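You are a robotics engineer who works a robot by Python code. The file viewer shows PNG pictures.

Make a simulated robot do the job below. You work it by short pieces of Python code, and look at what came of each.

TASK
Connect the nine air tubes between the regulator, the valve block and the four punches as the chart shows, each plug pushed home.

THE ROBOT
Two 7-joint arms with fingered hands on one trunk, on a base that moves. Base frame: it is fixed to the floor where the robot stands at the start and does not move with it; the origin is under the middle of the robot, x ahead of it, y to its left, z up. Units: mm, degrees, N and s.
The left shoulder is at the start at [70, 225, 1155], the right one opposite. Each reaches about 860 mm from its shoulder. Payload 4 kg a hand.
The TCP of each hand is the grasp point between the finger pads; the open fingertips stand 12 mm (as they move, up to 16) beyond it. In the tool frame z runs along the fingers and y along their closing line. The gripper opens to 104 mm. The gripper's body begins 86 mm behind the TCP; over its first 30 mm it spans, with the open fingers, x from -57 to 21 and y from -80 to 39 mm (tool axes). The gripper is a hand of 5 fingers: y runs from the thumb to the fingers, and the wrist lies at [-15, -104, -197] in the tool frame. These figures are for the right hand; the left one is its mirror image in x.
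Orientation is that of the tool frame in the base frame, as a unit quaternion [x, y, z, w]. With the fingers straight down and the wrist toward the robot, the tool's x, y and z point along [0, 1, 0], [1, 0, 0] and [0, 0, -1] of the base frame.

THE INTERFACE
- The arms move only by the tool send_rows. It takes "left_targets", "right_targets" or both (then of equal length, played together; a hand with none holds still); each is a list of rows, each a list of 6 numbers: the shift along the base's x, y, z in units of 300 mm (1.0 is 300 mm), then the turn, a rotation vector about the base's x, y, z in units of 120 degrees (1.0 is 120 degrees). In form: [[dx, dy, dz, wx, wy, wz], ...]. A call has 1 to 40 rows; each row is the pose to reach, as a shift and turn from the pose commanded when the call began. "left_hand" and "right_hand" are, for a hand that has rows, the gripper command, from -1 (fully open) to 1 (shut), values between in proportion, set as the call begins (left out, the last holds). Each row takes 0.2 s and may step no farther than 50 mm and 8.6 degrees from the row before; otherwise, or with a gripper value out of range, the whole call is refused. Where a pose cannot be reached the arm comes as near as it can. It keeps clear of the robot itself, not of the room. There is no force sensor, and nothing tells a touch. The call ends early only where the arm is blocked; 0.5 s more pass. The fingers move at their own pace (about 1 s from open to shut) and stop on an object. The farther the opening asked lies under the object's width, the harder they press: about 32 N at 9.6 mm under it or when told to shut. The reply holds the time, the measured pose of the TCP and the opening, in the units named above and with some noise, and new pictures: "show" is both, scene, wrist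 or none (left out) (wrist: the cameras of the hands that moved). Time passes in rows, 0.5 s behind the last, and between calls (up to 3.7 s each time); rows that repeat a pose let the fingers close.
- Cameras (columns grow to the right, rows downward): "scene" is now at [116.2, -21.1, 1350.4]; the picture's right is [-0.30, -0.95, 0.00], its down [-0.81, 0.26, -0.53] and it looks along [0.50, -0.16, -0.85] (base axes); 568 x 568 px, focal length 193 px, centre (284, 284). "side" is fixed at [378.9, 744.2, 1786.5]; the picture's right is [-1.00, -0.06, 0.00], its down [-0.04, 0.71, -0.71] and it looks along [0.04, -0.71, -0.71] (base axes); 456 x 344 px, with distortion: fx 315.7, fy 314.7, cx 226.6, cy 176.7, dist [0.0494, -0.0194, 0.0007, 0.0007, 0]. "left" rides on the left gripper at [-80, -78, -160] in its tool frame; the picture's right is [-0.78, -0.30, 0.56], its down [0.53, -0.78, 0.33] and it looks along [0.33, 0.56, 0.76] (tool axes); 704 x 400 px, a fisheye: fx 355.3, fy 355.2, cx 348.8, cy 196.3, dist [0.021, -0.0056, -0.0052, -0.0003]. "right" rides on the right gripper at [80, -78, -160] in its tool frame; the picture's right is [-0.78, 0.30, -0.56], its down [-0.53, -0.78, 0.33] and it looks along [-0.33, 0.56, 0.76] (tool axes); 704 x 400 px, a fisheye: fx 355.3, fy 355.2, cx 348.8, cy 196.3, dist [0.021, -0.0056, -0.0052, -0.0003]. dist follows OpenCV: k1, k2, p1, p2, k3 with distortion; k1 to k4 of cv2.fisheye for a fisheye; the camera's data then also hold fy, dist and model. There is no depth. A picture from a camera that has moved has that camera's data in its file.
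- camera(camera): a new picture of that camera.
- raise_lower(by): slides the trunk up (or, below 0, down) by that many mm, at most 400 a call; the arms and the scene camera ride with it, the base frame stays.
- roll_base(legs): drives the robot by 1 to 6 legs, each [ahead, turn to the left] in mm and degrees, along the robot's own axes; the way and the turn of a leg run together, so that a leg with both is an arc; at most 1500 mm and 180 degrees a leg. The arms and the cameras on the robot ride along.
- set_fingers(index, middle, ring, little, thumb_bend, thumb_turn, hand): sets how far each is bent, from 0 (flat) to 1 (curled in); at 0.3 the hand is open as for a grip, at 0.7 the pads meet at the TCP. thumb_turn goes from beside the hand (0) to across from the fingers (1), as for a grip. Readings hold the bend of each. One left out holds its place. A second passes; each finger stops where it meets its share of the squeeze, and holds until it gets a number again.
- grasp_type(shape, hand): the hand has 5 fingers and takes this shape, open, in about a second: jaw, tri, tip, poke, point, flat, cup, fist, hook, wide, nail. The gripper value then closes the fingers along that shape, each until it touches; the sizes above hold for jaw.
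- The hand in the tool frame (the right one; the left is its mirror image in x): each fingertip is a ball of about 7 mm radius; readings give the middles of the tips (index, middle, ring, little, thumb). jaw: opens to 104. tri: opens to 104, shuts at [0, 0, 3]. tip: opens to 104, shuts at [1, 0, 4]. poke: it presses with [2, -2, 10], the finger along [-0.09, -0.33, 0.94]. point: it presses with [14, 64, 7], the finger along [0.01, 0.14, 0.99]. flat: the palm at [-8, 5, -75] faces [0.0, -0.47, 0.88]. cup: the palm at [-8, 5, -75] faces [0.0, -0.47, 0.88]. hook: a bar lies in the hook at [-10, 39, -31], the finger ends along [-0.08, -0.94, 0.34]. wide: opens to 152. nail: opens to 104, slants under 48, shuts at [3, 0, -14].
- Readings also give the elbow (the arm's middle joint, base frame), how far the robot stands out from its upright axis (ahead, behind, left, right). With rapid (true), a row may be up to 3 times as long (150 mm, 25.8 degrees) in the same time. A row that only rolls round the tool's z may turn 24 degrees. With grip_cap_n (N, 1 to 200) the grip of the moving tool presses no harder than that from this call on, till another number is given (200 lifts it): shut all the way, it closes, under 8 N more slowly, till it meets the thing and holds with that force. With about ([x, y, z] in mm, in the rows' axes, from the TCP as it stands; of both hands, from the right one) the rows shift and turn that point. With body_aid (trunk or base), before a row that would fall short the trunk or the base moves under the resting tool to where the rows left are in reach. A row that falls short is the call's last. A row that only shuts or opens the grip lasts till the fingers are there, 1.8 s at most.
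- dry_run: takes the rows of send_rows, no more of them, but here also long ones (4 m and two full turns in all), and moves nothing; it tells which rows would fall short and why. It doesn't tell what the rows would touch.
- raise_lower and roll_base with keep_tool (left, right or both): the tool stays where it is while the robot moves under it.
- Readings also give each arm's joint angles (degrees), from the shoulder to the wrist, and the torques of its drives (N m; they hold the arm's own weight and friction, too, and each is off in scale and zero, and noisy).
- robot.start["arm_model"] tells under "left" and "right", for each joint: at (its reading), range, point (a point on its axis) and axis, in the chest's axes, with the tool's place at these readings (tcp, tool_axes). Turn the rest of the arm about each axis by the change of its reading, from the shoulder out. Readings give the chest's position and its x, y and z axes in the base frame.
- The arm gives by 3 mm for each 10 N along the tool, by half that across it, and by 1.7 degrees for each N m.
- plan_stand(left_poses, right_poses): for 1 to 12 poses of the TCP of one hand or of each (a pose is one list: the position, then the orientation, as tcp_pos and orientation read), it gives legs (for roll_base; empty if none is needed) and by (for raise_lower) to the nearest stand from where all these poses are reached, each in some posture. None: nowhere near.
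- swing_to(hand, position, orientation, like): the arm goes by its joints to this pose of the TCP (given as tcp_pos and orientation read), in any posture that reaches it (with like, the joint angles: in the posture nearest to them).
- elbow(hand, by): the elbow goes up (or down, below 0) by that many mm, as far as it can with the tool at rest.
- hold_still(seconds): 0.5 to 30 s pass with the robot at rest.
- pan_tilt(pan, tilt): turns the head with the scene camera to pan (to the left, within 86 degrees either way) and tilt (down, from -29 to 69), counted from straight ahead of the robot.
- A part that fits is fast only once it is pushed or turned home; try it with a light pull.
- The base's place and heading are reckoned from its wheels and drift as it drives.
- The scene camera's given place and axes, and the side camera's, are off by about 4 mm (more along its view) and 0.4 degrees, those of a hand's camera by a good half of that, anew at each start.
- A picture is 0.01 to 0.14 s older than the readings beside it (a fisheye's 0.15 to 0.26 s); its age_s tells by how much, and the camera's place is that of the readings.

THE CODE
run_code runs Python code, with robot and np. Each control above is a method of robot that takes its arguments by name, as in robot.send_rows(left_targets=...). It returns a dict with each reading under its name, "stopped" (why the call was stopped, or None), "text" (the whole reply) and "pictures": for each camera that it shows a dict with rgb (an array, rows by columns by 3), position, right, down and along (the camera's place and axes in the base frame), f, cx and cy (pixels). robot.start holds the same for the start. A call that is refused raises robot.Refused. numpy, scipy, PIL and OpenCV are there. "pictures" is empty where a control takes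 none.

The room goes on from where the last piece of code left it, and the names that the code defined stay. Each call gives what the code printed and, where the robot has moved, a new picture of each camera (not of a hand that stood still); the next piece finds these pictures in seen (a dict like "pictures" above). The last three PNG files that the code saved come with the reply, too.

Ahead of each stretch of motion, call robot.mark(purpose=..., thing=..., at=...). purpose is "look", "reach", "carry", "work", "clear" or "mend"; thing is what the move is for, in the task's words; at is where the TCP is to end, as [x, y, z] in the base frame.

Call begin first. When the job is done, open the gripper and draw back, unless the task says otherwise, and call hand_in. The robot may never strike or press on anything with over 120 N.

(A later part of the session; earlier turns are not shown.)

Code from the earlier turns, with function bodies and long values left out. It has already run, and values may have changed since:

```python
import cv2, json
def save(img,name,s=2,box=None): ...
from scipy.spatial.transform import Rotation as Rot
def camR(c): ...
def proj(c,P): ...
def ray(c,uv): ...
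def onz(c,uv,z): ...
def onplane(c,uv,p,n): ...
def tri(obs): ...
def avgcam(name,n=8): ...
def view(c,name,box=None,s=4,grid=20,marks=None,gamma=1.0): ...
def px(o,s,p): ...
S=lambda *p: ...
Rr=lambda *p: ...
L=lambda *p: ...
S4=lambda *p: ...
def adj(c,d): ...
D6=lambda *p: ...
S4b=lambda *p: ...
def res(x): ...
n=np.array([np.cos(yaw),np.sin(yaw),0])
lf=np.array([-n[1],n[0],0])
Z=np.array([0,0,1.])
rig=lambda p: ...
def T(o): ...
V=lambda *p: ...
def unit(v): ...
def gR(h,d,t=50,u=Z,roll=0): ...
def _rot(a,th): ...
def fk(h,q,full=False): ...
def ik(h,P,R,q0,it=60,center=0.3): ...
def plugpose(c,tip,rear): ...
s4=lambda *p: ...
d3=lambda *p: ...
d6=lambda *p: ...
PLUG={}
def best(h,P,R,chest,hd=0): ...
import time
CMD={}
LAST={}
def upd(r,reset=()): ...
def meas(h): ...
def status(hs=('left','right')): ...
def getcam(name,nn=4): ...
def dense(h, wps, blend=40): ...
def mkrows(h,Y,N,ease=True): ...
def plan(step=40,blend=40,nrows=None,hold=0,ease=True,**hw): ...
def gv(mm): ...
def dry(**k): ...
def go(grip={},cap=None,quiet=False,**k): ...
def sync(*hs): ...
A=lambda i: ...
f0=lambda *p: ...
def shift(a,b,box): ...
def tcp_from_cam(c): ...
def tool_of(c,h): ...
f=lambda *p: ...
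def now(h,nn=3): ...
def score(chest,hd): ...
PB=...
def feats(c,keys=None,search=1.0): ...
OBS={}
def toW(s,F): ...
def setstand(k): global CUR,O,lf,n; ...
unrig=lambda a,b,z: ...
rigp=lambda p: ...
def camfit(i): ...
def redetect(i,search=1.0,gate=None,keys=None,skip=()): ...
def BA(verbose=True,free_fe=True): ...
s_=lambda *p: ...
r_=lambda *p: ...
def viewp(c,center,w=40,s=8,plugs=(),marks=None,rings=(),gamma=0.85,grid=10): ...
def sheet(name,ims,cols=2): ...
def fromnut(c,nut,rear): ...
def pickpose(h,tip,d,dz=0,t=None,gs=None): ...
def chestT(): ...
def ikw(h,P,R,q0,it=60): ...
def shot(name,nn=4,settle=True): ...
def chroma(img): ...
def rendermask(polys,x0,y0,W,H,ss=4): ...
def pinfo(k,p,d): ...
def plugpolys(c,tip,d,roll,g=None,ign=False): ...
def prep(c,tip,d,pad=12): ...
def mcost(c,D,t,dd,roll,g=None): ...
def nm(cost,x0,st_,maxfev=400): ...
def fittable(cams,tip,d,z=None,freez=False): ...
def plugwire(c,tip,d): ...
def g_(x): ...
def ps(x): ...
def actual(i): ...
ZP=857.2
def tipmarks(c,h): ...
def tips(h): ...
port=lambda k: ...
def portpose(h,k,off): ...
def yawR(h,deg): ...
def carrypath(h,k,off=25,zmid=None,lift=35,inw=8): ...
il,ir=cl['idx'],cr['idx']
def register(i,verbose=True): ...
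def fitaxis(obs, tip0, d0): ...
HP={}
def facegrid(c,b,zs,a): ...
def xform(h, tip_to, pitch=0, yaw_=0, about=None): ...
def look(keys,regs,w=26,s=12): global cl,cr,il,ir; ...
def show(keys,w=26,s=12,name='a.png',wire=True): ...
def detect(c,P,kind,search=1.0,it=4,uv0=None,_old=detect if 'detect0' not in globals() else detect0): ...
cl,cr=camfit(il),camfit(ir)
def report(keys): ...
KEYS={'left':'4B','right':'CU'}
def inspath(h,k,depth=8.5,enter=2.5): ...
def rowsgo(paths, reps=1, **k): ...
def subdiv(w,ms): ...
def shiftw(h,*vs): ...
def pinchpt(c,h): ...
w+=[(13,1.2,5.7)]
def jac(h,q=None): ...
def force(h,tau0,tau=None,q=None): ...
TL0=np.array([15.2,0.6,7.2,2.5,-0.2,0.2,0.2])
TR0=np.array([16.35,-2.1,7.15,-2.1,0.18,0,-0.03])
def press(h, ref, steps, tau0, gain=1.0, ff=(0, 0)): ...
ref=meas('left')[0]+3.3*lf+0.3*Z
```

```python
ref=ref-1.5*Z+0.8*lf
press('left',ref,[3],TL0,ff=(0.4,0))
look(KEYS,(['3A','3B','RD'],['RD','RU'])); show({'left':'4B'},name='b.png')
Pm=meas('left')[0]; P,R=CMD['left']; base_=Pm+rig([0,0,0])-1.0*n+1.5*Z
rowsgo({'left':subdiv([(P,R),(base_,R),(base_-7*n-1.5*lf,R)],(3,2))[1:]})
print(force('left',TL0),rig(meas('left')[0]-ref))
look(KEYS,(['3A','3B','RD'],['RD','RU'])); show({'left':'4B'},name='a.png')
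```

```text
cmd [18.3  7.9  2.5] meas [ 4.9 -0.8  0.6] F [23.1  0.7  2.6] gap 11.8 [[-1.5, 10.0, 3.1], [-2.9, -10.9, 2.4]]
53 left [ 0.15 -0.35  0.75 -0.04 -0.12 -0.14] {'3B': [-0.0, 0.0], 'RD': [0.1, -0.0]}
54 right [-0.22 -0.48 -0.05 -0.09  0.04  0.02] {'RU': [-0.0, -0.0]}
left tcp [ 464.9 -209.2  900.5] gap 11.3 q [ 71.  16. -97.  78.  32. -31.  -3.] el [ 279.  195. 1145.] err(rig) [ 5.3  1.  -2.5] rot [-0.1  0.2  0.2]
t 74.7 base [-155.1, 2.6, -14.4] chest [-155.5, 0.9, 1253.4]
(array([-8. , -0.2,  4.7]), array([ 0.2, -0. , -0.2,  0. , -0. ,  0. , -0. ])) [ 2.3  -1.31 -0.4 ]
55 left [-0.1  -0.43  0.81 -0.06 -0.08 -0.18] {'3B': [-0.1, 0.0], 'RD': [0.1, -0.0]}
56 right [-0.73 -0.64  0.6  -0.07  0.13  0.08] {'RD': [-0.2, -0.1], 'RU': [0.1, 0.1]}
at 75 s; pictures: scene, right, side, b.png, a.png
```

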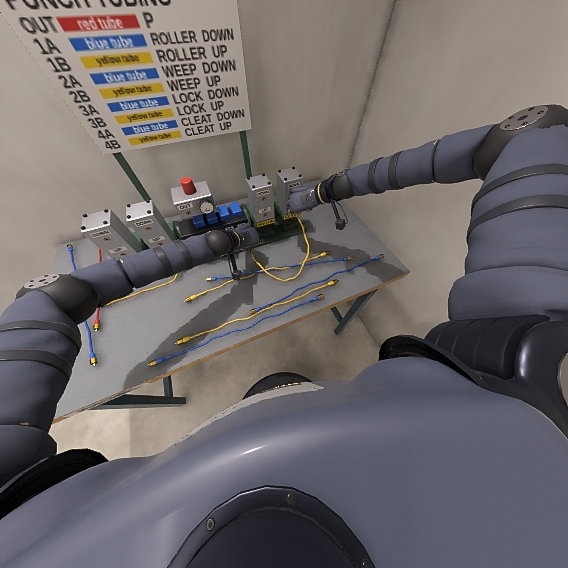

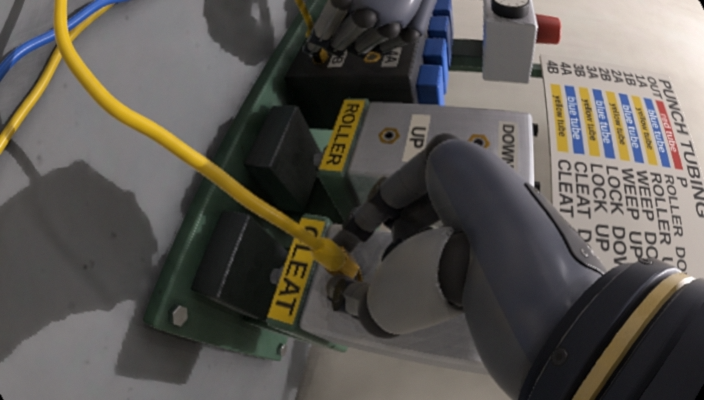

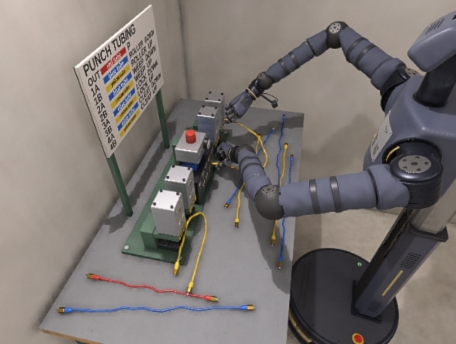

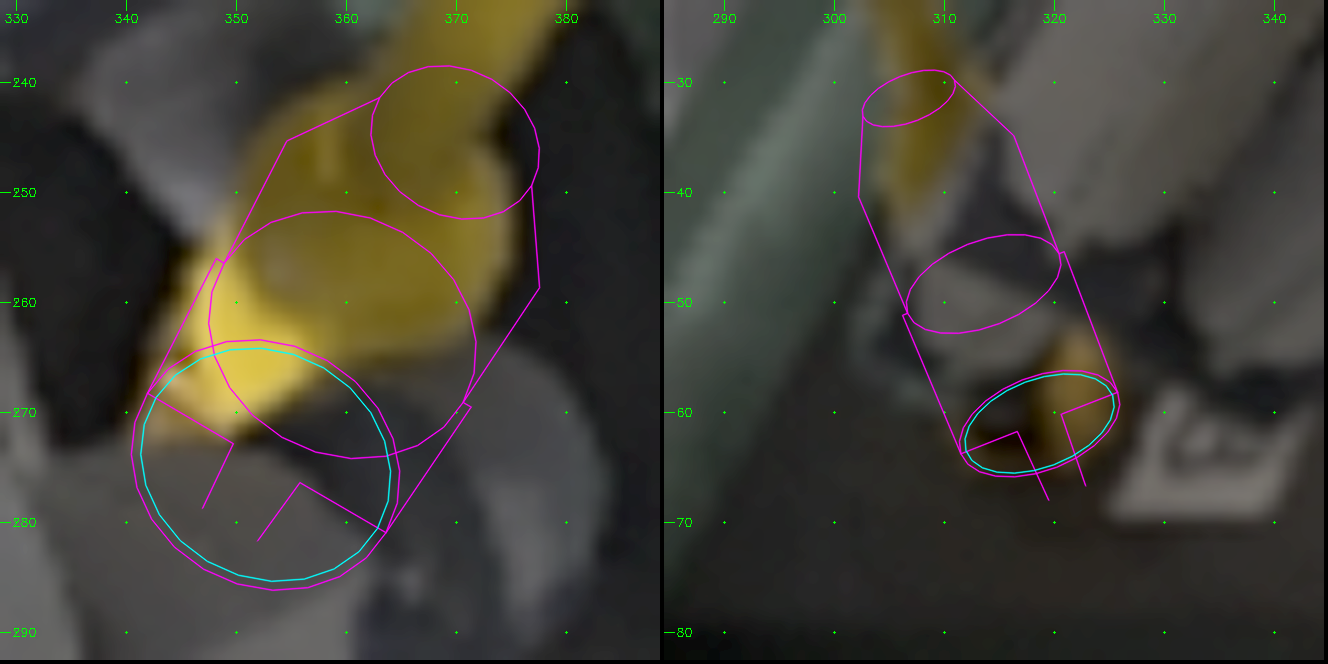

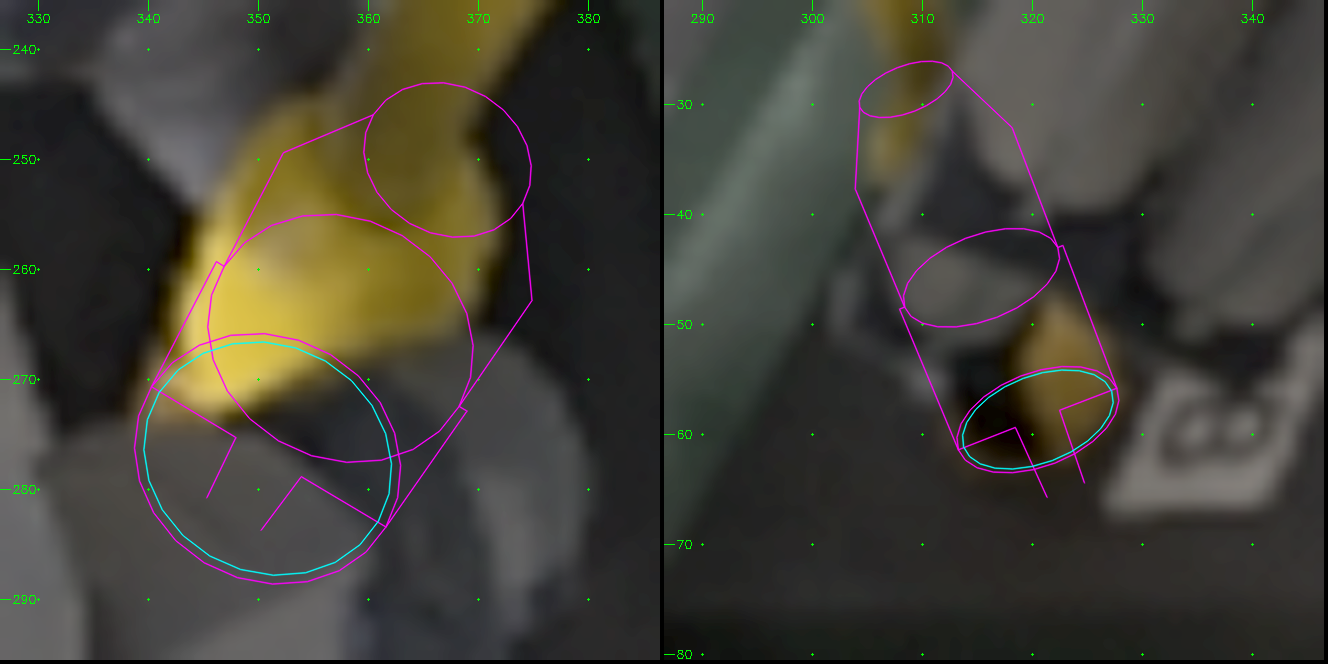

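```python
robot.mark(purpose='work',thing='yellow tube into CLEAT UP',at=(CMD['right'][0]+13*n).tolist())
Pl=meas('left')[0]; Rl=CMD['left'][1]
wr=subdiv(inspath('right','CU',depth=8),(2,2,1))
wl=[(Pl+1.5*Z,Rl)]*3+[(Pl+1.5*Z-Rl[:,2]*s,Rl) for s in (6,14,22)]
rowsgo({'left':wl,'right':wr},left_hand=gv(24))
print(force('right',TR0))
HP['right']=(port('CU')+3.2*n,n)
look(KEYS,(['3A','3B','RD'],['RD','RU']))
```

```text
left tcp [ 448.9 -207.9  920.7] gap 24.9 q [ 72.  18. -96.  83.  32. -34.  -2.] el [ 281.  202. 1154.] err(rig) [-1.3 -0.4  2.4] rot [-0.1  0.4  0.1]
right tcp [ 441.  -409.6  983.9] gap 9.4 q [ 107.   43. -140.   80.    9.   17.   35.] el [  37. -504. 1314.] err(rig) [-5.7 -0.7 -3. ] rot [ 0.   0.3 -0.3]
t 76.8 base [-155.3, 2.7, -14.4] chest [-157.2, 1.9, 1254.6]
(array([ 5.8, -0.8,  3.6]), array([-0.4, -0. ,  0.1, -0.3, -0. ,  0.1, -0. ]))
57 left [ 0.06 -0.03  0.42 -0.   -0.08 -0.13] {'3B': [-0.1, 0.0], 'RD': [0.1, -0.0]}
58 right [-0.14 -0.57  0.07 -0.08  0.02  0.05] {'RD': [-0.0, -0.1], 'RU': [0.0, 0.0]}
at 77 s; pictures: scene, right, left, side, a.png
```

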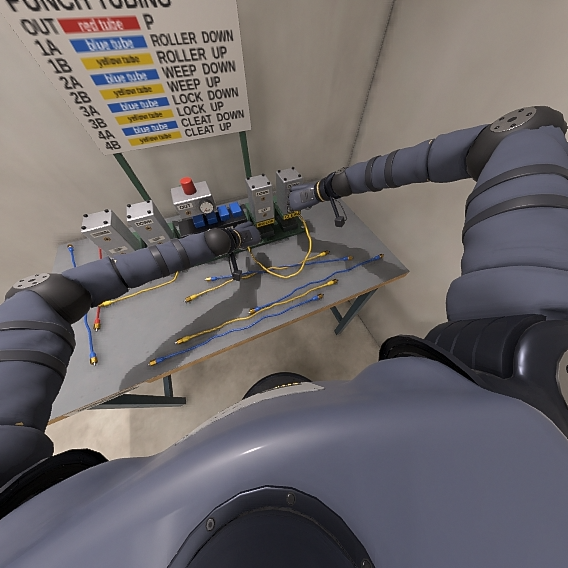

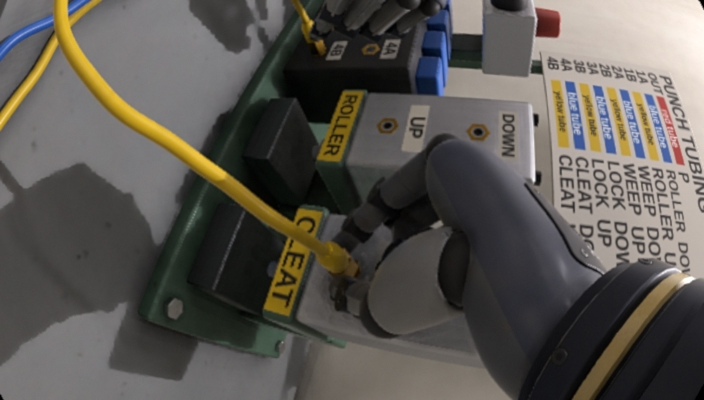

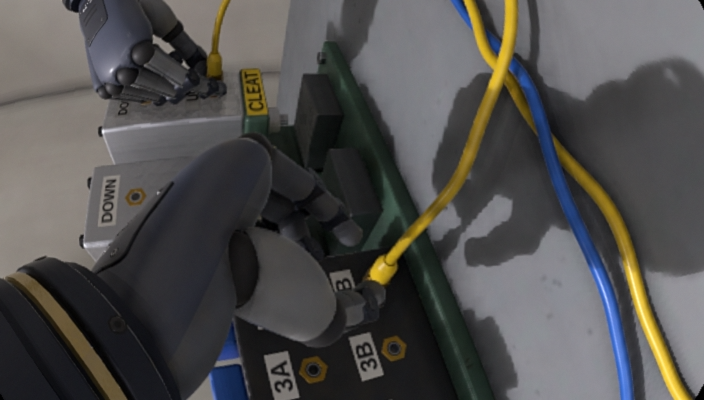

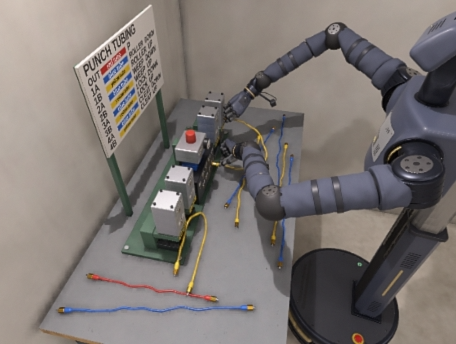

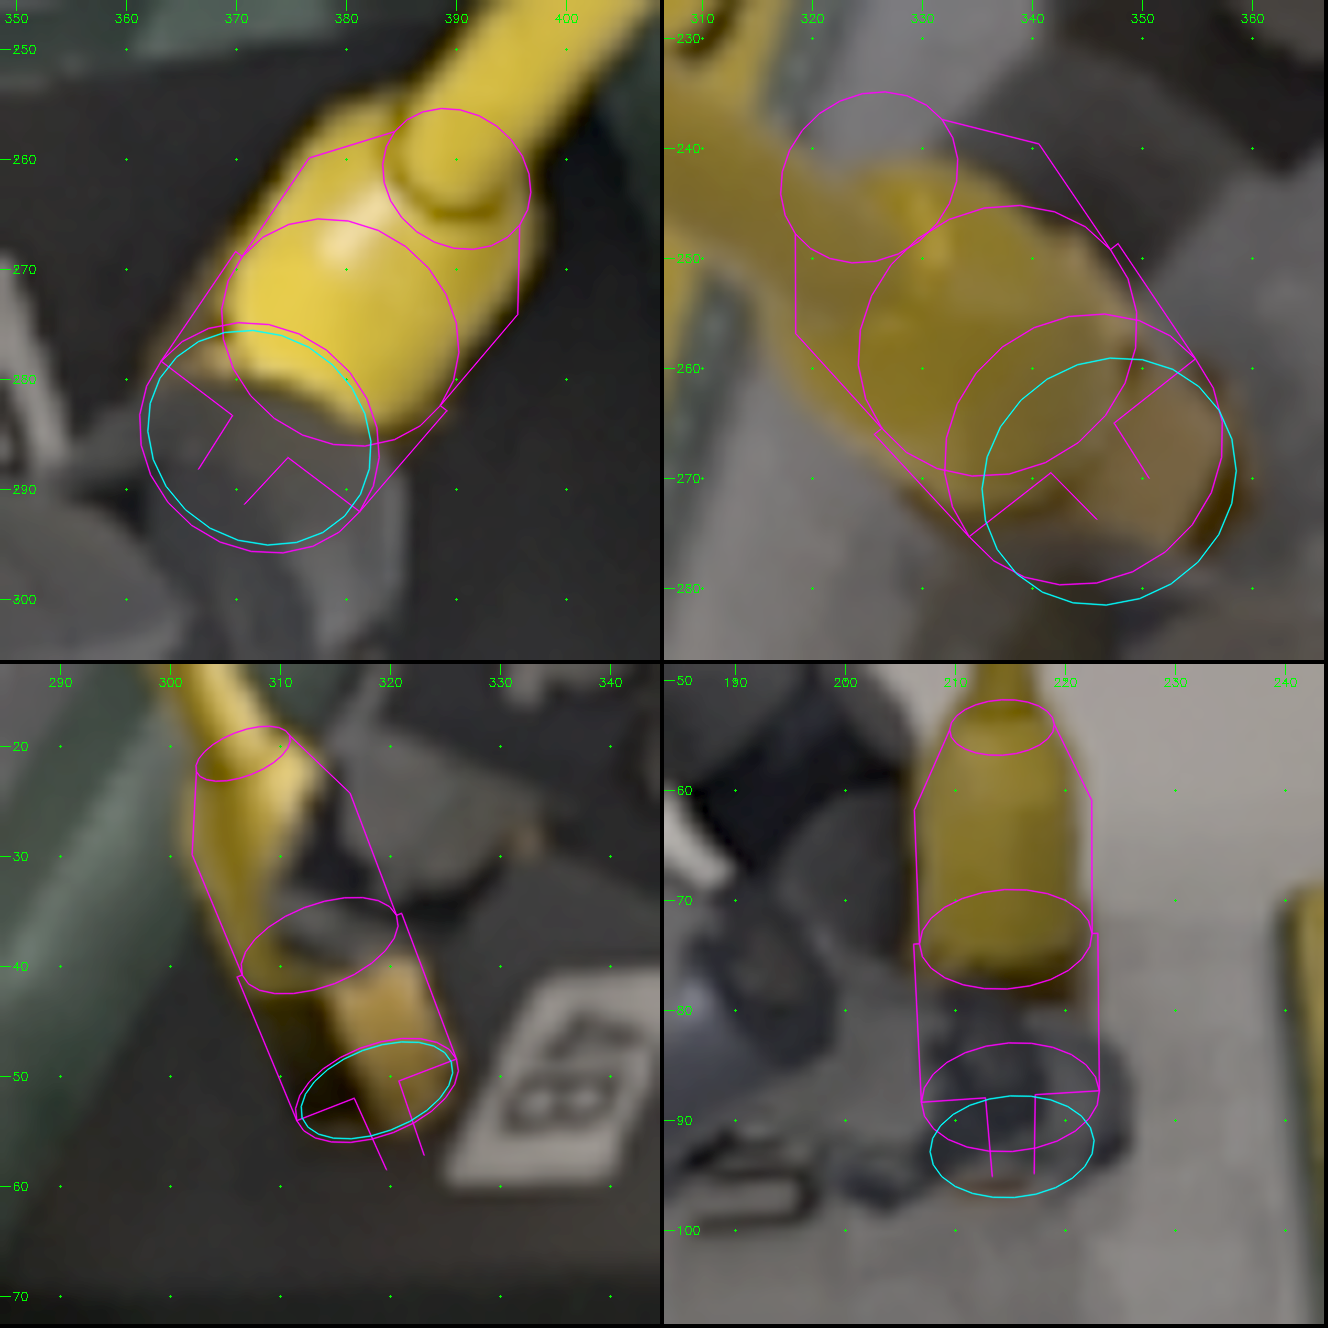

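```python
Pm=meas('right')[0]; R=CMD['right'][1]; g=pinchpt(cr,'right'); print(rig(g-port('CU')))
Pf=Pm+(port('CU')-26*n-4*Z-g)
rowsgo({'right':[(Pm+1.5*n+1*Z,R),(Pm+1.5*n+1*Z,R),(Pm,R),((Pm+Pf)/2,R),(Pf,R)]},right_hand=gv(26))
HP['right']=(port('CU')+3.2*n,unit(n+0.17*Z))
look({'right':'CU'},(['3A','3B','RD'],['RD','RU']))
print(rig(pinchpt(cr,'right')-port('CU')))
```

```text
[-12.4   -0.76  -2.64]
right tcp [ 428.1 -408.1  983.3] gap 25.2 q [ 108.   45. -140.   85.    8.   14.   34.] el [  24. -510. 1312.] err(rig) [ 0.6 -1.3  0.8] rot [-0.1 -0.1 -0.6]
t 78.4 base [-155.3, 2.7, -14.4] chest [-155.9, 1.2, 1255.3]
59 left [ 0.23 -0.28 -0.7  -0.02 -0.03 -0.17] {'3B': [0.0, 0.1], 'RD': [-0.0, -0.1]}
60 right [ 0.14  0.36  0.53  0.09 -0.02 -0.  ] {'RD': [-0.2, -0.0], 'RU': [0.2, 0.1]}
[-27.12  -1.48  -5.34]
at 78 s; pictures: scene, right, side, a.png
```

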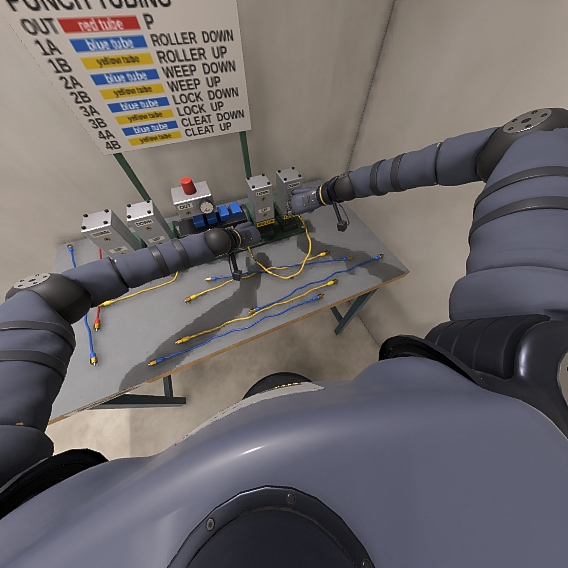

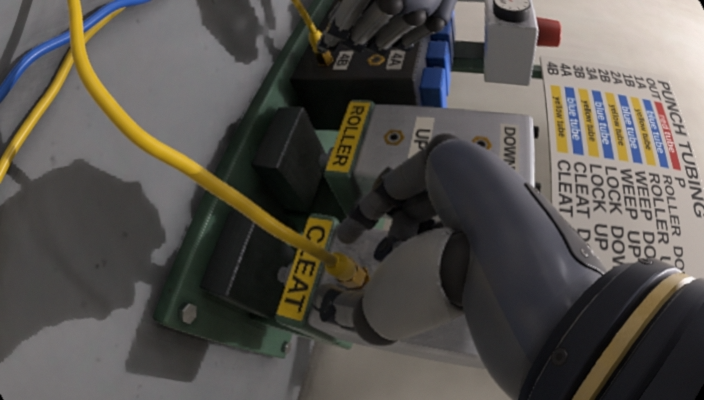

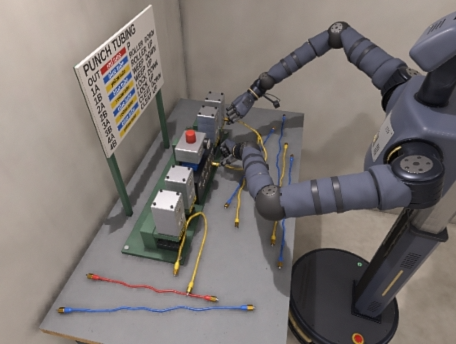

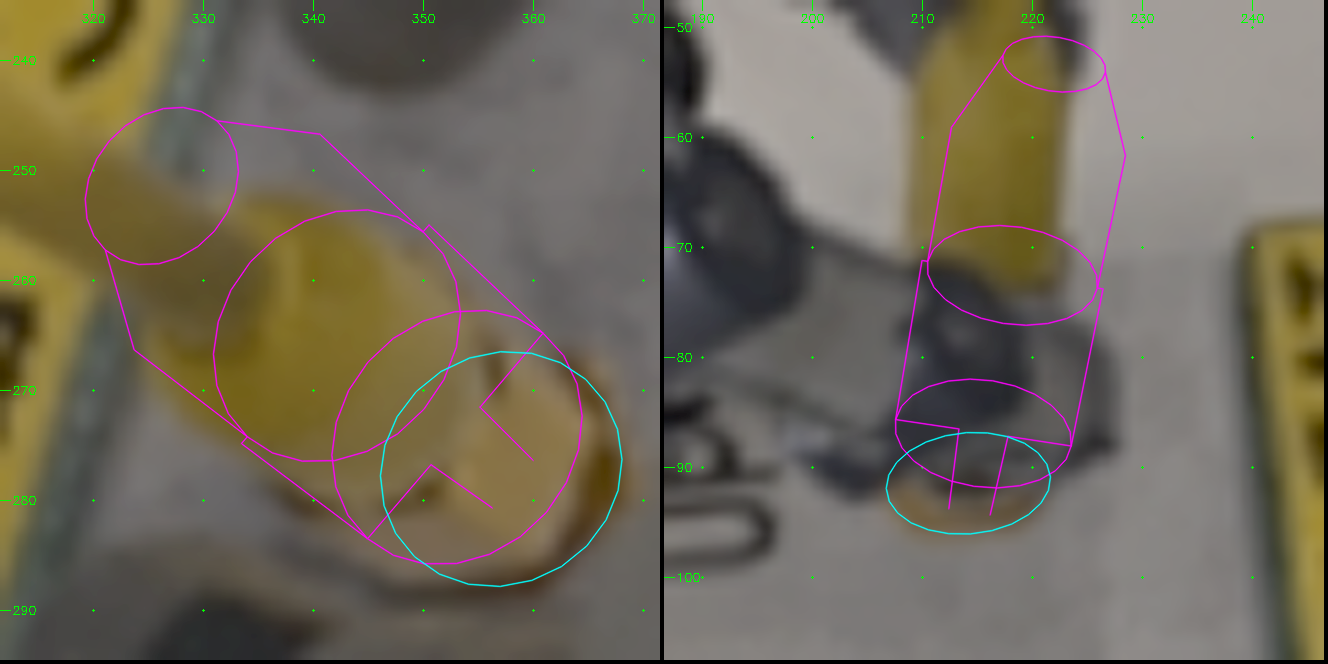

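```python
HP['right']=fitaxis([(cr,45,(331,261),1),(cr,24.7,(345,270),1),(cl,45,(217,51),1),(cr,5,(356.5,277),1.5),(cl,5,(214.5,89.5),1.5)],*HP['right']); report({'right':'CU'})
t,d=HP['right']; g=pinchpt(cr,'right'); dl=t-29.5*d-g; print(rig(dl))
P,R=CMD['right']
rowsgo({'right':[(P+dl,R)]+[(P+dl,R)]*3},right_hand=gv(5),grip_cap_n=24)
gax=t-29.5*d-port('CU'); off=-(gax@lf)*lf-gax[2]*Z; ref=meas('right')[0]+off; print(rig(off))
P,R=CMD['right']; rowsgo({'right':[(P+off/2+2*n,R),(P+off+5*n,R),(P+off+8*n+0.5*Z,R),(P+off+11*n+1*Z,R)]})
print(force('right',TR0)[0],rig(meas('right')[0]-ref))
press('right',ref,[4,4],TR0)
HP['right']=(port('CU')+8.5*n,n)
look({'right':'CU'},(['3A','3B','RD'],['RD','RU']))
```

```text
res [ 0.1  0.  -0.  -0.1  0.  -0.1 -0.1  0.1 -0.2  0.2]
right CU tip-port [3.6 0.  0.4] yaw 6.0 pitch 4.8 pinch-axis [-14.3  -1.8  -1.1]
[ 1.47 -1.56  3.28]
right tcp [ 429.4 -407.4  985.1] gap 9.1 q [ 108.   45. -140.   84.    8.   15.   35.] el [  26. -511. 1315.] err(rig) [ 0.3  1.2 -0.7] rot [-0.   0.  -0.6]
t 79.7 base [-155.3, 2.7, -14.4] chest [-155.9, 1.4, 1255.3]
[-0.    3.04  2.07]
right tcp [ 433.1 -403.9  987.1] gap 8.5 q [ 108.   44. -141.   83.    8.   16.   36.] el [  32. -507. 1317.] err(rig) [-7.6  2.2 -1.8] rot [ 0.2  0.4 -0. ]
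t 81.0 base [-155.5, 2.7, -14.4] chest [-158.4, 2.7, 1255.7]
[11.7 -4.4  2.7] [ 3.11  0.99 -0.07]
cmd [14.7 -2.2  1.8] meas [ 7.3 -0.1  1.7] F [12.7 -2.8  0.2] gap 8.9 [[3.2, 9.5, 4.7], [1.5, -14.2, 2.9]]
cmd [18.7 -2.1  0.1] meas [8.6 0.6 1.3] F [17.3 -2.6 -1.3] gap 8.9 [[2.5, 7.2, 4.1], [1.9, -15.2, 2.9]]
61 left [ 0.25 -0.8   0.28 -0.11 -0.08 -0.12] {'3B': [-0.0, 0.0], 'RD': [0.1, -0.1]}
62 right [ 0.22 -0.06 -0.07  0.   -0.05  0.03] {'RD': [0.0, -0.1], 'RU': [0.0, 0.1]}
at 83 s; pictures: scene, right, side, a.png
```

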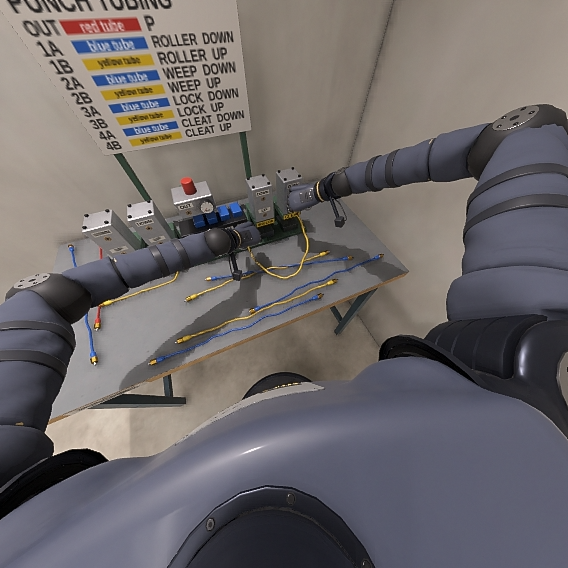

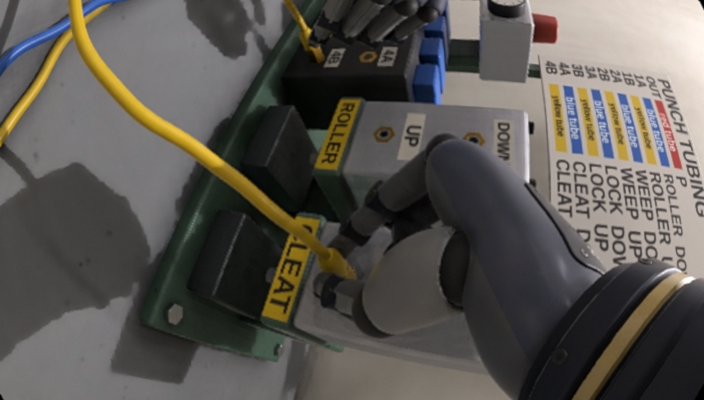

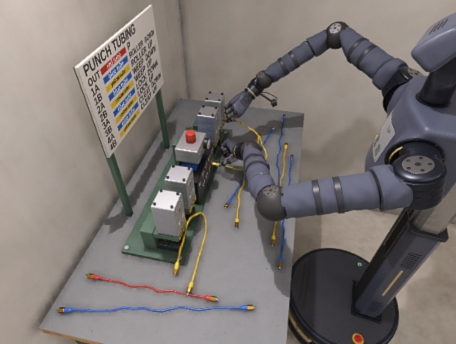

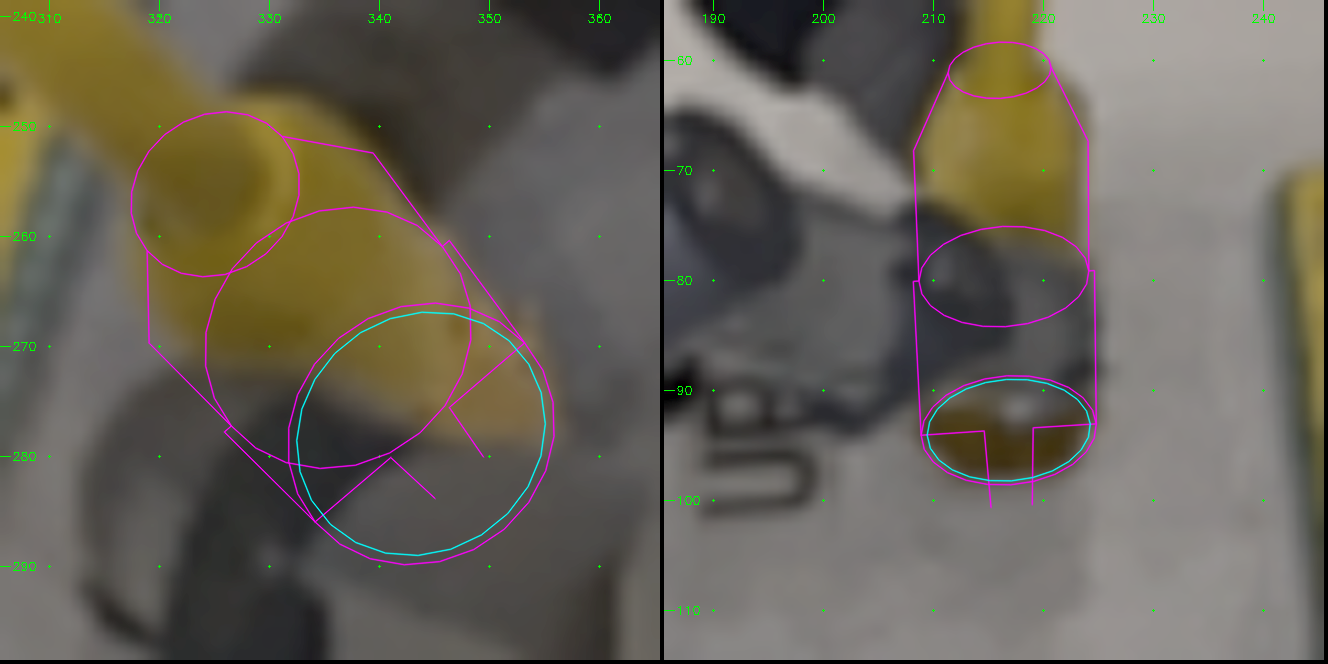

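```python
press('right',ref,[2],TR0)
Pm=meas('right')[0]; P,R=CMD['right']; base_=Pm-1.0*n-1*lf+0.5*Z
rowsgo({'right':subdiv([(P,R),(base_,R),(base_-7*n,R)],(3,2))[1:]})
print(force('right',TR0)[0],rig(meas('right')[0]-ref))
look({'right':'CU'},(['3A','3B','RD'],['RD','RU']))
ql=[72,16,-98,76,35,-29,-4]; qr=[108,44,-141,83,8,16,36]
data=[('left',ql,(14.1,-.2,3.9),(-10.1,-4.5,1.2)),('left',ql,(23.1,.7,2.6),(-14.1,-8.7,-.4)),('left',ql,(18.4,.4,1.1),(-10.8,-6.4,-1.3)),('left',ql,(-8,-.2,4.7),(4.6,1,-1)),('right',qr,(17.3,-2.6,-1.3),(-10.4,1.5,1.9)),('right',qr,(11.7,-4.4,2.7),(-7.9,1,-1.1))]
def Cmat(h,q,x):
    Rg=np.array([n,lf,Z]); J=Rg@jac(h,q); return J@np.diag(x[[0,0,1,1,2,2,2]])@J.T+np.diag([x[3],x[3],0])
from scipy.optimize import nnls
Am=np.vstack([np.array([-Cmat(h,q,np.eye(4)[j])@np.array(F) for j in range(4)]).T for h,q,F,_ in data]); bm=np.concatenate([d_ for *_,d_ in data])
CX,rs=nnls(Am,bm); print(CX,rs); print((Am@CX).reshape(-1,3),bm.reshape(-1,3))
```

```text
cmd [20.7 -2.7 -1.3] meas [10.2 -0.2 -1. ] F [20.6 -2.8 -0.9] gap 8.7 [[4.1, 7.3, 4.3], [-0.2, -13.7, 3.6]]
right tcp [ 435.3 -406.6  987.3] gap 8.6 q [ 108.   44. -140.   84.    8.   15.   35.] el [  30. -506. 1315.] err(rig) [ 3.5 -0.1  0.6] rot [-0.1  0.1 -0.4]
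t 85.0 base [-155.1, 2.7, -14.4] chest [-156.0, 1.8, 1253.8]
[-5.8 -2.9  2.6] [ 5.7  -1.34  0.13]
63 left [ 0.64 -0.47 -0.7  -0.05 -0.07 -0.1 ] {'3B': [0.1, 0.1], 'RD': [-0.0, -0.1]}
64 right [-0.16 -0.    0.69  0.03  0.04  0.03] {'RD': [-0.2, -0.1], 'RU': [0.2, 0.1]}
[0.53 0.   2.51 0.46] 9.804440430090258
[[ -9.19  -1.39  -2.42]
 [-14.77  -3.38  -3.04]
 [-11.64  -2.65  -2.22]
 [  4.5    1.58  -0.19]
 [ -9.54   2.52  -1.38]
 [ -6.9    3.52  -1.66]] [[-10.1  -4.5   1.2]
 [-14.1  -8.7  -0.4]
 [-10.8  -6.4  -1.3]
 [  4.6   1.   -1. ]
 [-10.4   1.5   1.9]
 [ -7.9   1.   -1.1]]
at 85 s; pictures: scene, right, left, side, a.png
```

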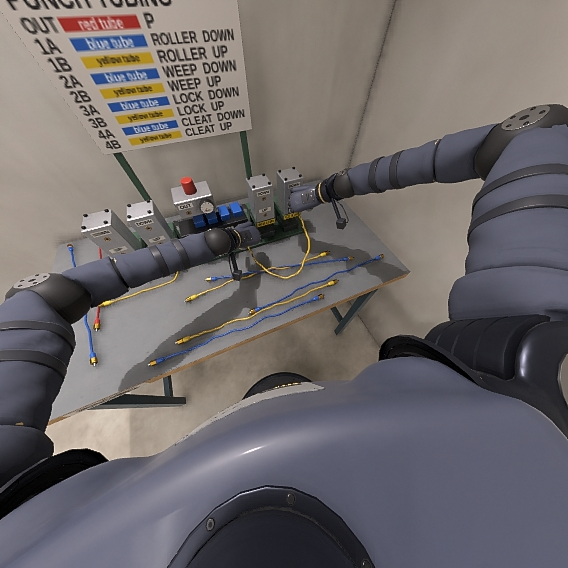

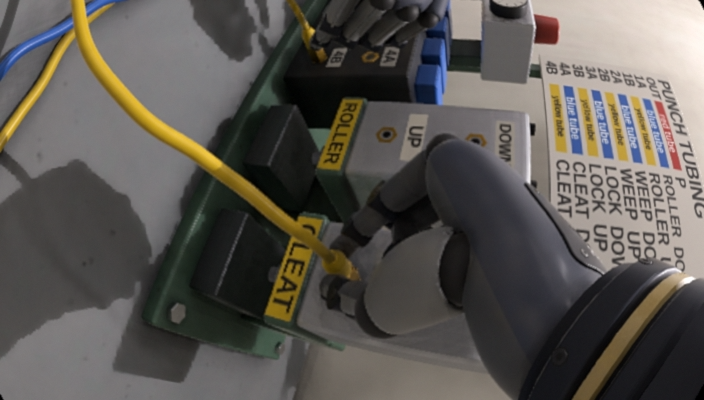

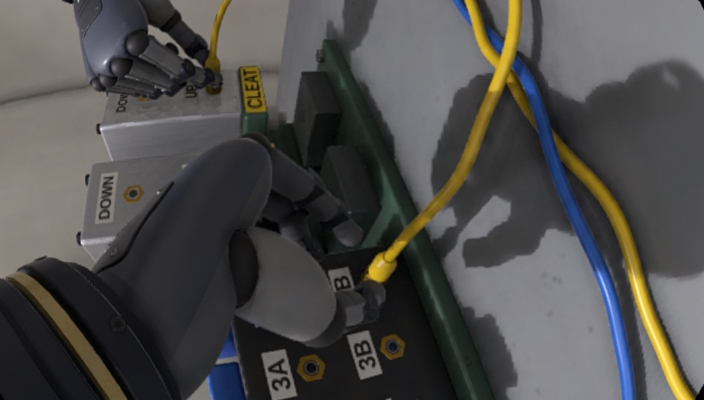

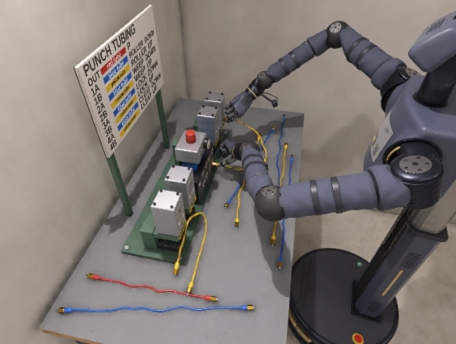

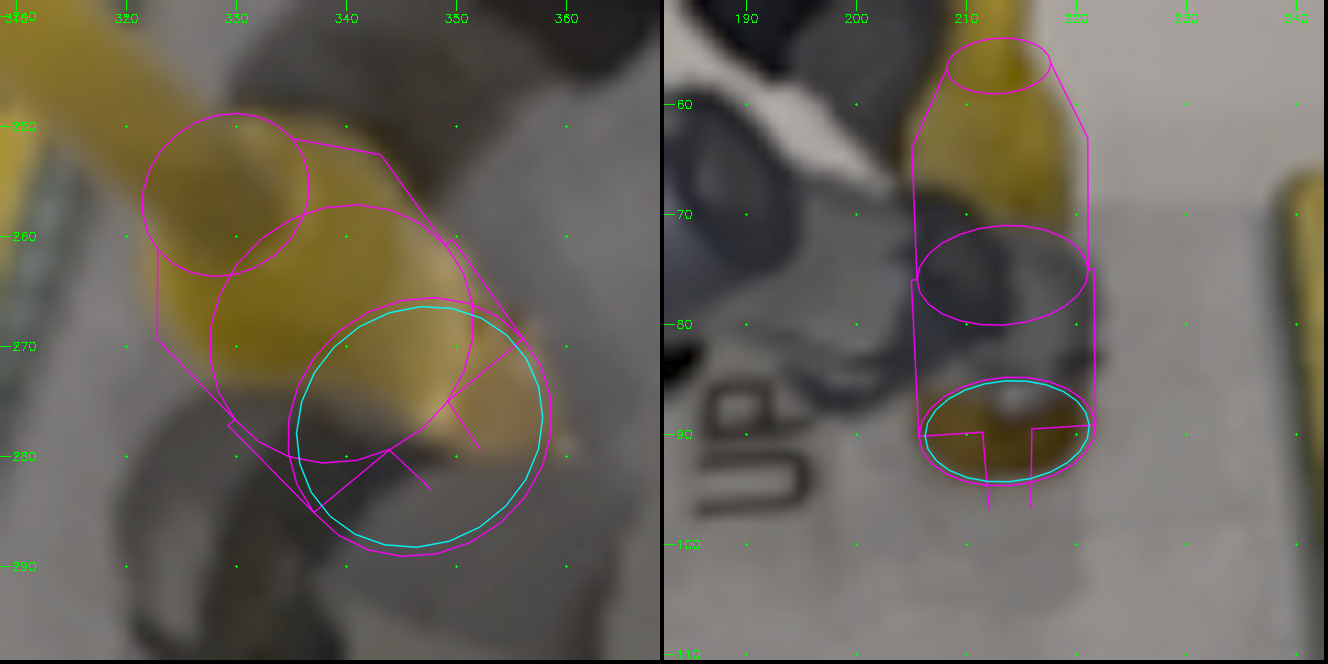

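```python
DONE={'4B','CU'}; GS=29.5
def ringq(c,P,uv):
    p0=proj(c,P)[0]; Jm=np.c_[proj(c,P+lf)[0]-p0,proj(c,P+Z)[0]-p0]
    img=c['rgb'].astype(np.float32); V_=cv2.GaussianBlur((img[...,0]-img[...,2])/(img.sum(-1)/3+15),(0,0),0.6)
    th=np.linspace(0,2*np.pi,32,endpoint=False); U=np.c_[np.cos(th),np.sin(th)]
    s=lambda r_:cv2.remap(V_,(uv+r_*U@Jm.T)[:,:1].astype(np.float32),(uv+r_*U@Jm.T)[:,1:].astype(np.float32),cv2.INTER_LINEAR)[:,0]
    d=(s(6.2)-s(11)).reshape(8,4).mean(1); return d.min(),np.median(d),s(6.2).mean()-s(1).mean()
def autoreg(c,verbose=True):
    i=c['idx']; H,W=c['rgb'].shape[:2]; pad=24; out={}
    cp=dict(c); cp['rgb']=cv2.copyMakeBorder(c['rgb'],pad,pad,pad,pad,cv2.BORDER_REPLICATE); cp['cx']=c['cx']+pad; cp['cy']=c['cy']+pad
    for k in PB:
        if k in DONE: continue
        P=port(k); u0=proj(c,P)[0]; v=unit(P-c['position'])
        if not(8<u0[0]<W-8 and 6<u0[1]<H-6) or v@c['along']<0.2 or v@n<0.3: continue
        uv=detect(cp,P,'port',1.2)
        if uv is None or np.linalg.norm(uv-pad-u0)>7: continue
        a,b,cc=ringq(cp,P,uv)
        if b>0.08 and a>0.35*b and cc>0.02: out[k]=uv-pad
    OBS[i]=out
    if not out: print(i,c['name'],'no ports'); return camfit(i)
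    return register(i,verbose)
def both():
    global cl,cr,il,ir
    cl=shot('left'); cr=shot('right'); il,ir=cl['idx'],cr['idx']; cl=autoreg(cl); cr=autoreg(cr); return {'left':cl,'right':cr}
def handyaw(h):
    z=CMD[h][1][:,2]; return np.degrees(np.arctan2(z@lf,z@n))
def leavepath(h,goal,back=45,zmid=985,yaw_goal=None):
    P,R=CMD[h]; Pg,Rg=goal; P1=P-R[:,2]*back; P2=(P1+Pg)/2; P2[2]=max(P2[2],zmid)
    rv=Rot.from_matrix(Rg@R.T).as_rotvec(); return [(P1,R),(P2,Rot.from_rotvec(rv*0.5).as_matrix()@R),goal]
def release(hs,open_=25):
    w={h:[(meas(h)[0],CMD[h][1])]*2 for h in hs}; return rowsgo(w,**{h+'_hand':gv(open_) for h in hs})
robot.mark(purpose='clear',thing='yellow tube in CLEAT UP',at=(meas('right')[0]-45*CMD['right'][1][:,2]).tolist())
release(['right'])
PK={'left':'y1L','right':'y1R'}
p,d=PLUG['y1L']; PLUG['y1L']=(unrig(363,140,ZP),lf.copy())
robot.mark(purpose='reach',thing='yellow tube for 1B and ROLLER UP',at=pickpose('right',*PLUG['y1R'])[0].tolist())
pth={h:leavepath(h,pickpose(h,*PLUG[k],dz=70),back=30 if h=='left' else 50,zmid=960 if h=='left' else 1010) for h,k in PK.items()}
dry(step=36,**pth);
go(step=36,grip={'left':gv(32),'right':gv(32)},**pth)
def measurepick(PK):
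    C=both()
    for h,k in PK.items():
        p,d,fv,ro=fittable([C[h]],*PLUG[k],ZP); print(rig(p-PLUG[k][0]).round(1),round(fv),end=' '); pinfo(k,p,d); PLUG[k]=(p,d)
    sheet('a.png',[viewp(C[h],PLUG[k][0]-22*PLUG[k][1],36,7,[PLUG[k]]) for h,k in PK.items()])
measurepick(PK)
```

```text
right tcp [ 435.2 -409.   988.3] gap 19.6 q [ 108.   44. -140.   83.    8.   15.   35.] el [  30. -505. 1317.] err(rig) [ 0.3 -2.4  1. ] rot [-0.   0.  -0.6]
t 85.9 base [-155.4, 2.7, -14.4] chest [-156.9, 0.8, 1254.5]
right hand would fall short: row 11, 12, 13, 14, 15, 16, 17 (row 11: joint 5, 7 at its end (1 is at the shoulder); short by 4.0 mm and 2.0 degrees; another posture of the arm reaches the last pose; with body_aid the robot looks for a place from which the rows are in reach)
left fingertips at the last pose, as now bent (base frame): [[394.0, 51.0, 926.0], [365.0, 20.0, 966.0], [363.0, 26.0, 983.0], [363.0, 28.0, 996.0], [355.0, 55.0, 927.0]]
right fingertips at the last pose, as now bent (base frame): [[309.0, -456.0, 928.0], [291.0, -413.0, 972.0], [288.0, -419.0, 989.0], [287.0, -422.0, 1002.0], [271.0, -452.0, 929.0]]
left tcp [396.5 -41.8 951.7] gap 28.4 q [  64.   21.  -89.  106.    9. -101.   37.] el [ 265.  231. 1117.] err(rig) [ 36.2 -88.3  22.4] rot [ -2.4   2.8 -31.2]
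right tcp [ 333.  -428.9  996.6] gap 31.0 q [  32.   49.  -39.  117. -164.   70.  172.] el [ -79. -500. 1071.] err(rig) [37.2 28.5 67.5] rot [ 3.2  2.2 31. ]
t 91.3 base [-155.3, 2.7, -14.4] chest [-156.6, 2.0, 1256.5]
65 left [-0.12 -0.02  0.01 -0.49  0.01 -0.09] {'WU': [0.1, -0.2], '1B': [-0.2, 0.4], '2A': [-0.2, 0.1], '2B': [0.1, 0.1], '3A': [-0.0, -0.2], '3B': [0.2, -0.1]}
66 right [ 0.09 -0.13  0.23  0.   -0.01 -0.  ] {'RD': [-0.1, -0.0], 'RU': [0.1, 0.0]}
[-1.2 -2.5  0. ] 7 y1L [361.8 137.5 857.2] yaw 97.9 pitch 0.0
[-1.6 -1.3  0.2] 8 y1R [ 359.5 -434.5  857.2] yaw -87.6 pitch 0.0
at 91 s; pictures: scene, right, left, side, a.png
```

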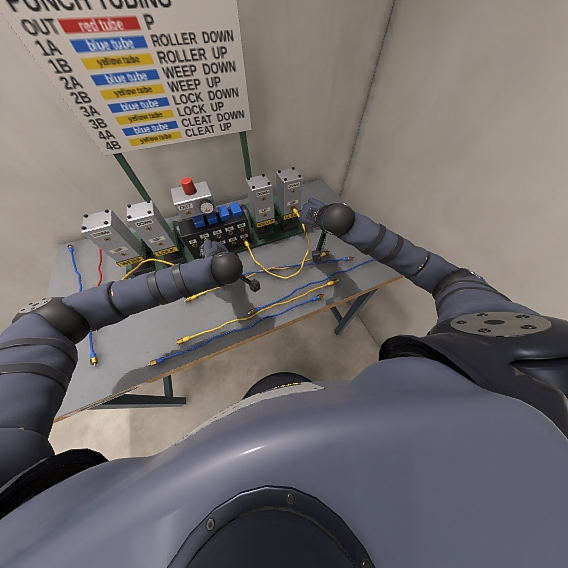

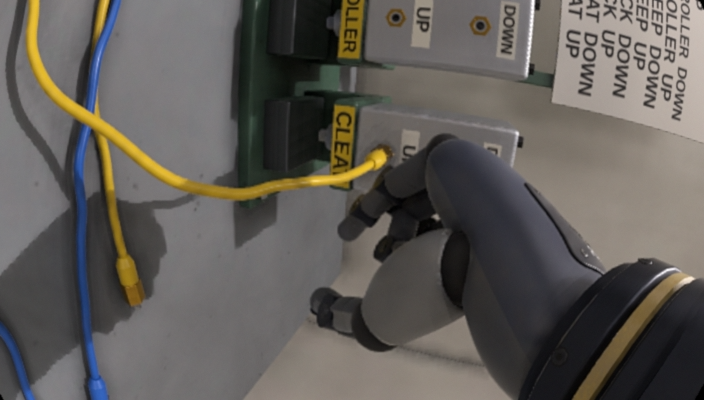

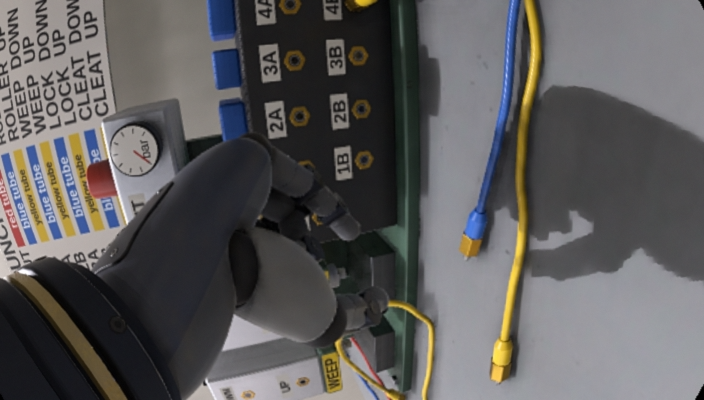

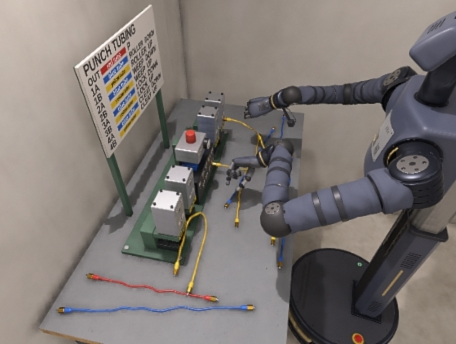

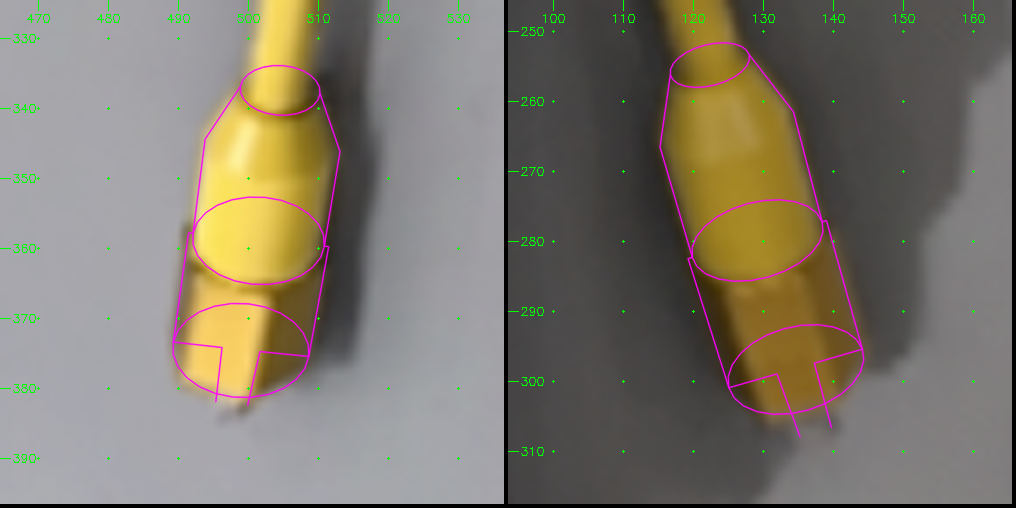

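```python
def ok(**k):
    t=robot.dry_run(**plan(**k))['text']; return t.startswith('every row is in reach'),t.split('\n')[0]
_go=go
def go(grip={},cap=None,**k):
    o,t=ok(**k)
    if not o: raise RuntimeError(t)
    return _go(grip=grip,cap=cap,**k)
CMD['left']=actual(il); CMD['right']=actual(ir)
goal=pickpose('right',*PLUG['y1R'],dz=70); P,R=CMD['right']
rng=np.random.default_rng(0); found=[]; t0=time.time()
for it in range(150):
    yw=rng.uniform(-50,20); tt=rng.uniform(35,85); ro=rng.uniform(-35,35); dp=rng.uniform([-90,-60,-10],[0,60,90])
    Rv=gR('right',np.cos(np.radians(yw))*n+np.sin(np.radians(yw))*lf,tt,roll=ro); via=(P+dp[0]*n+dp[1]*lf+dp[2]*Z,Rv)
    o,t=ok(right=[via,goal],step=38,blend=15)
    if o: found.append((len(dense('right',[via,goal])),yw,tt,ro,dp,via))
    if time.time()-t0>100: break
found.sort(key=lambda a:a[0]); print(it,len(found))
for f_ in found[:6]: print(f_[0],np.round(f_[1:4]),f_[4].round(0))
```

```text
149 31
660 [-25.  36.  30.] [-68. -28.  28.]
739 [-8. 61. 23.] [-31. -30.  83.]
771 [-3. 63.  9.] [ -9. -40.   5.]
789 [-9. 45. 33.] [-80.  -6.  29.]
791 [-1. 64. 16.] [-43.  -4.  19.]
795 [-7. 54. 35.] [-2. 22. 55.]
at 91 s; pictures: scene, side
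```

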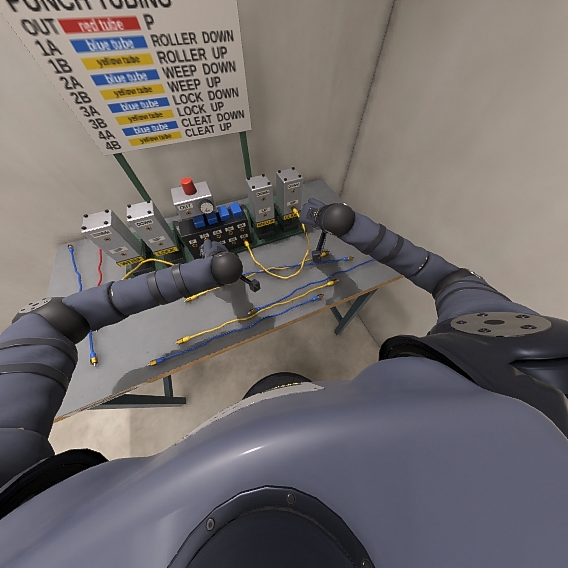

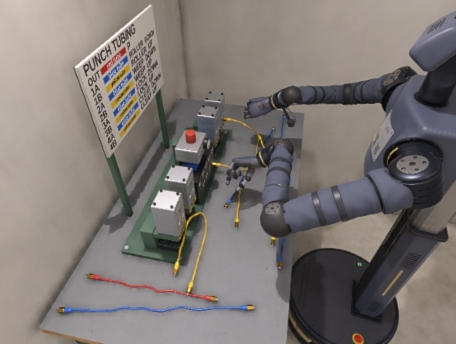

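```python
robot.mark(purpose='mend',thing='yellow tube for 1B and ROLLER UP',at=goal[0].tolist())
go(right=[found[0][5],goal],left=[pickpose('left',*PLUG['y1L'],dz=70)],step=38,blend=15)
robot.mark(purpose='reach',thing='yellow tube for 1B and ROLLER UP',at=pickpose('right',*PLUG['y1R'])[0].tolist())
measurepick(PK)
```

```text
left tcp [376.2  50.7 929.1] gap 28.4 q [  82.   15. -114.   96.   45. -114.   81.] el [ 293.  189. 1201.] err(rig) [-1.3  2.  -0.2] rot [ 0.  -0.2  0.3]
right tcp [ 289.6 -453.9  928.6] gap 31.4 q [ 34.  43. -54. 110.  -7. -92.  22.] el [ -50. -474. 1052.] err(rig) [-0.7 -1.6 -0.7] rot [0.1 0.  0.1]
t 97.4 base [-155.3, 2.7, -14.4] chest [-156.3, 2.3, 1256.7]
67 left [-0.12  0.42  0.09  0.07  0.01  0.07] {'LD': [0.0, 0.1], 'LU': [-0.0, -0.0]}
68 right [-0.17 -0.47 -0.09 -0.07  0.02  0.06] {'CD': [-0.0, -0.0]}
[0. 1. 0.] 21 y1L [361.8 138.4 857.2] yaw 96.3 pitch 0.0
[ 1.1 -1.7  0. ] 16 y1R [ 360.6 -436.2  857.2] yaw -88.0 pitch 0.0
at 97 s; pictures: scene, right, left, side, a.png
```

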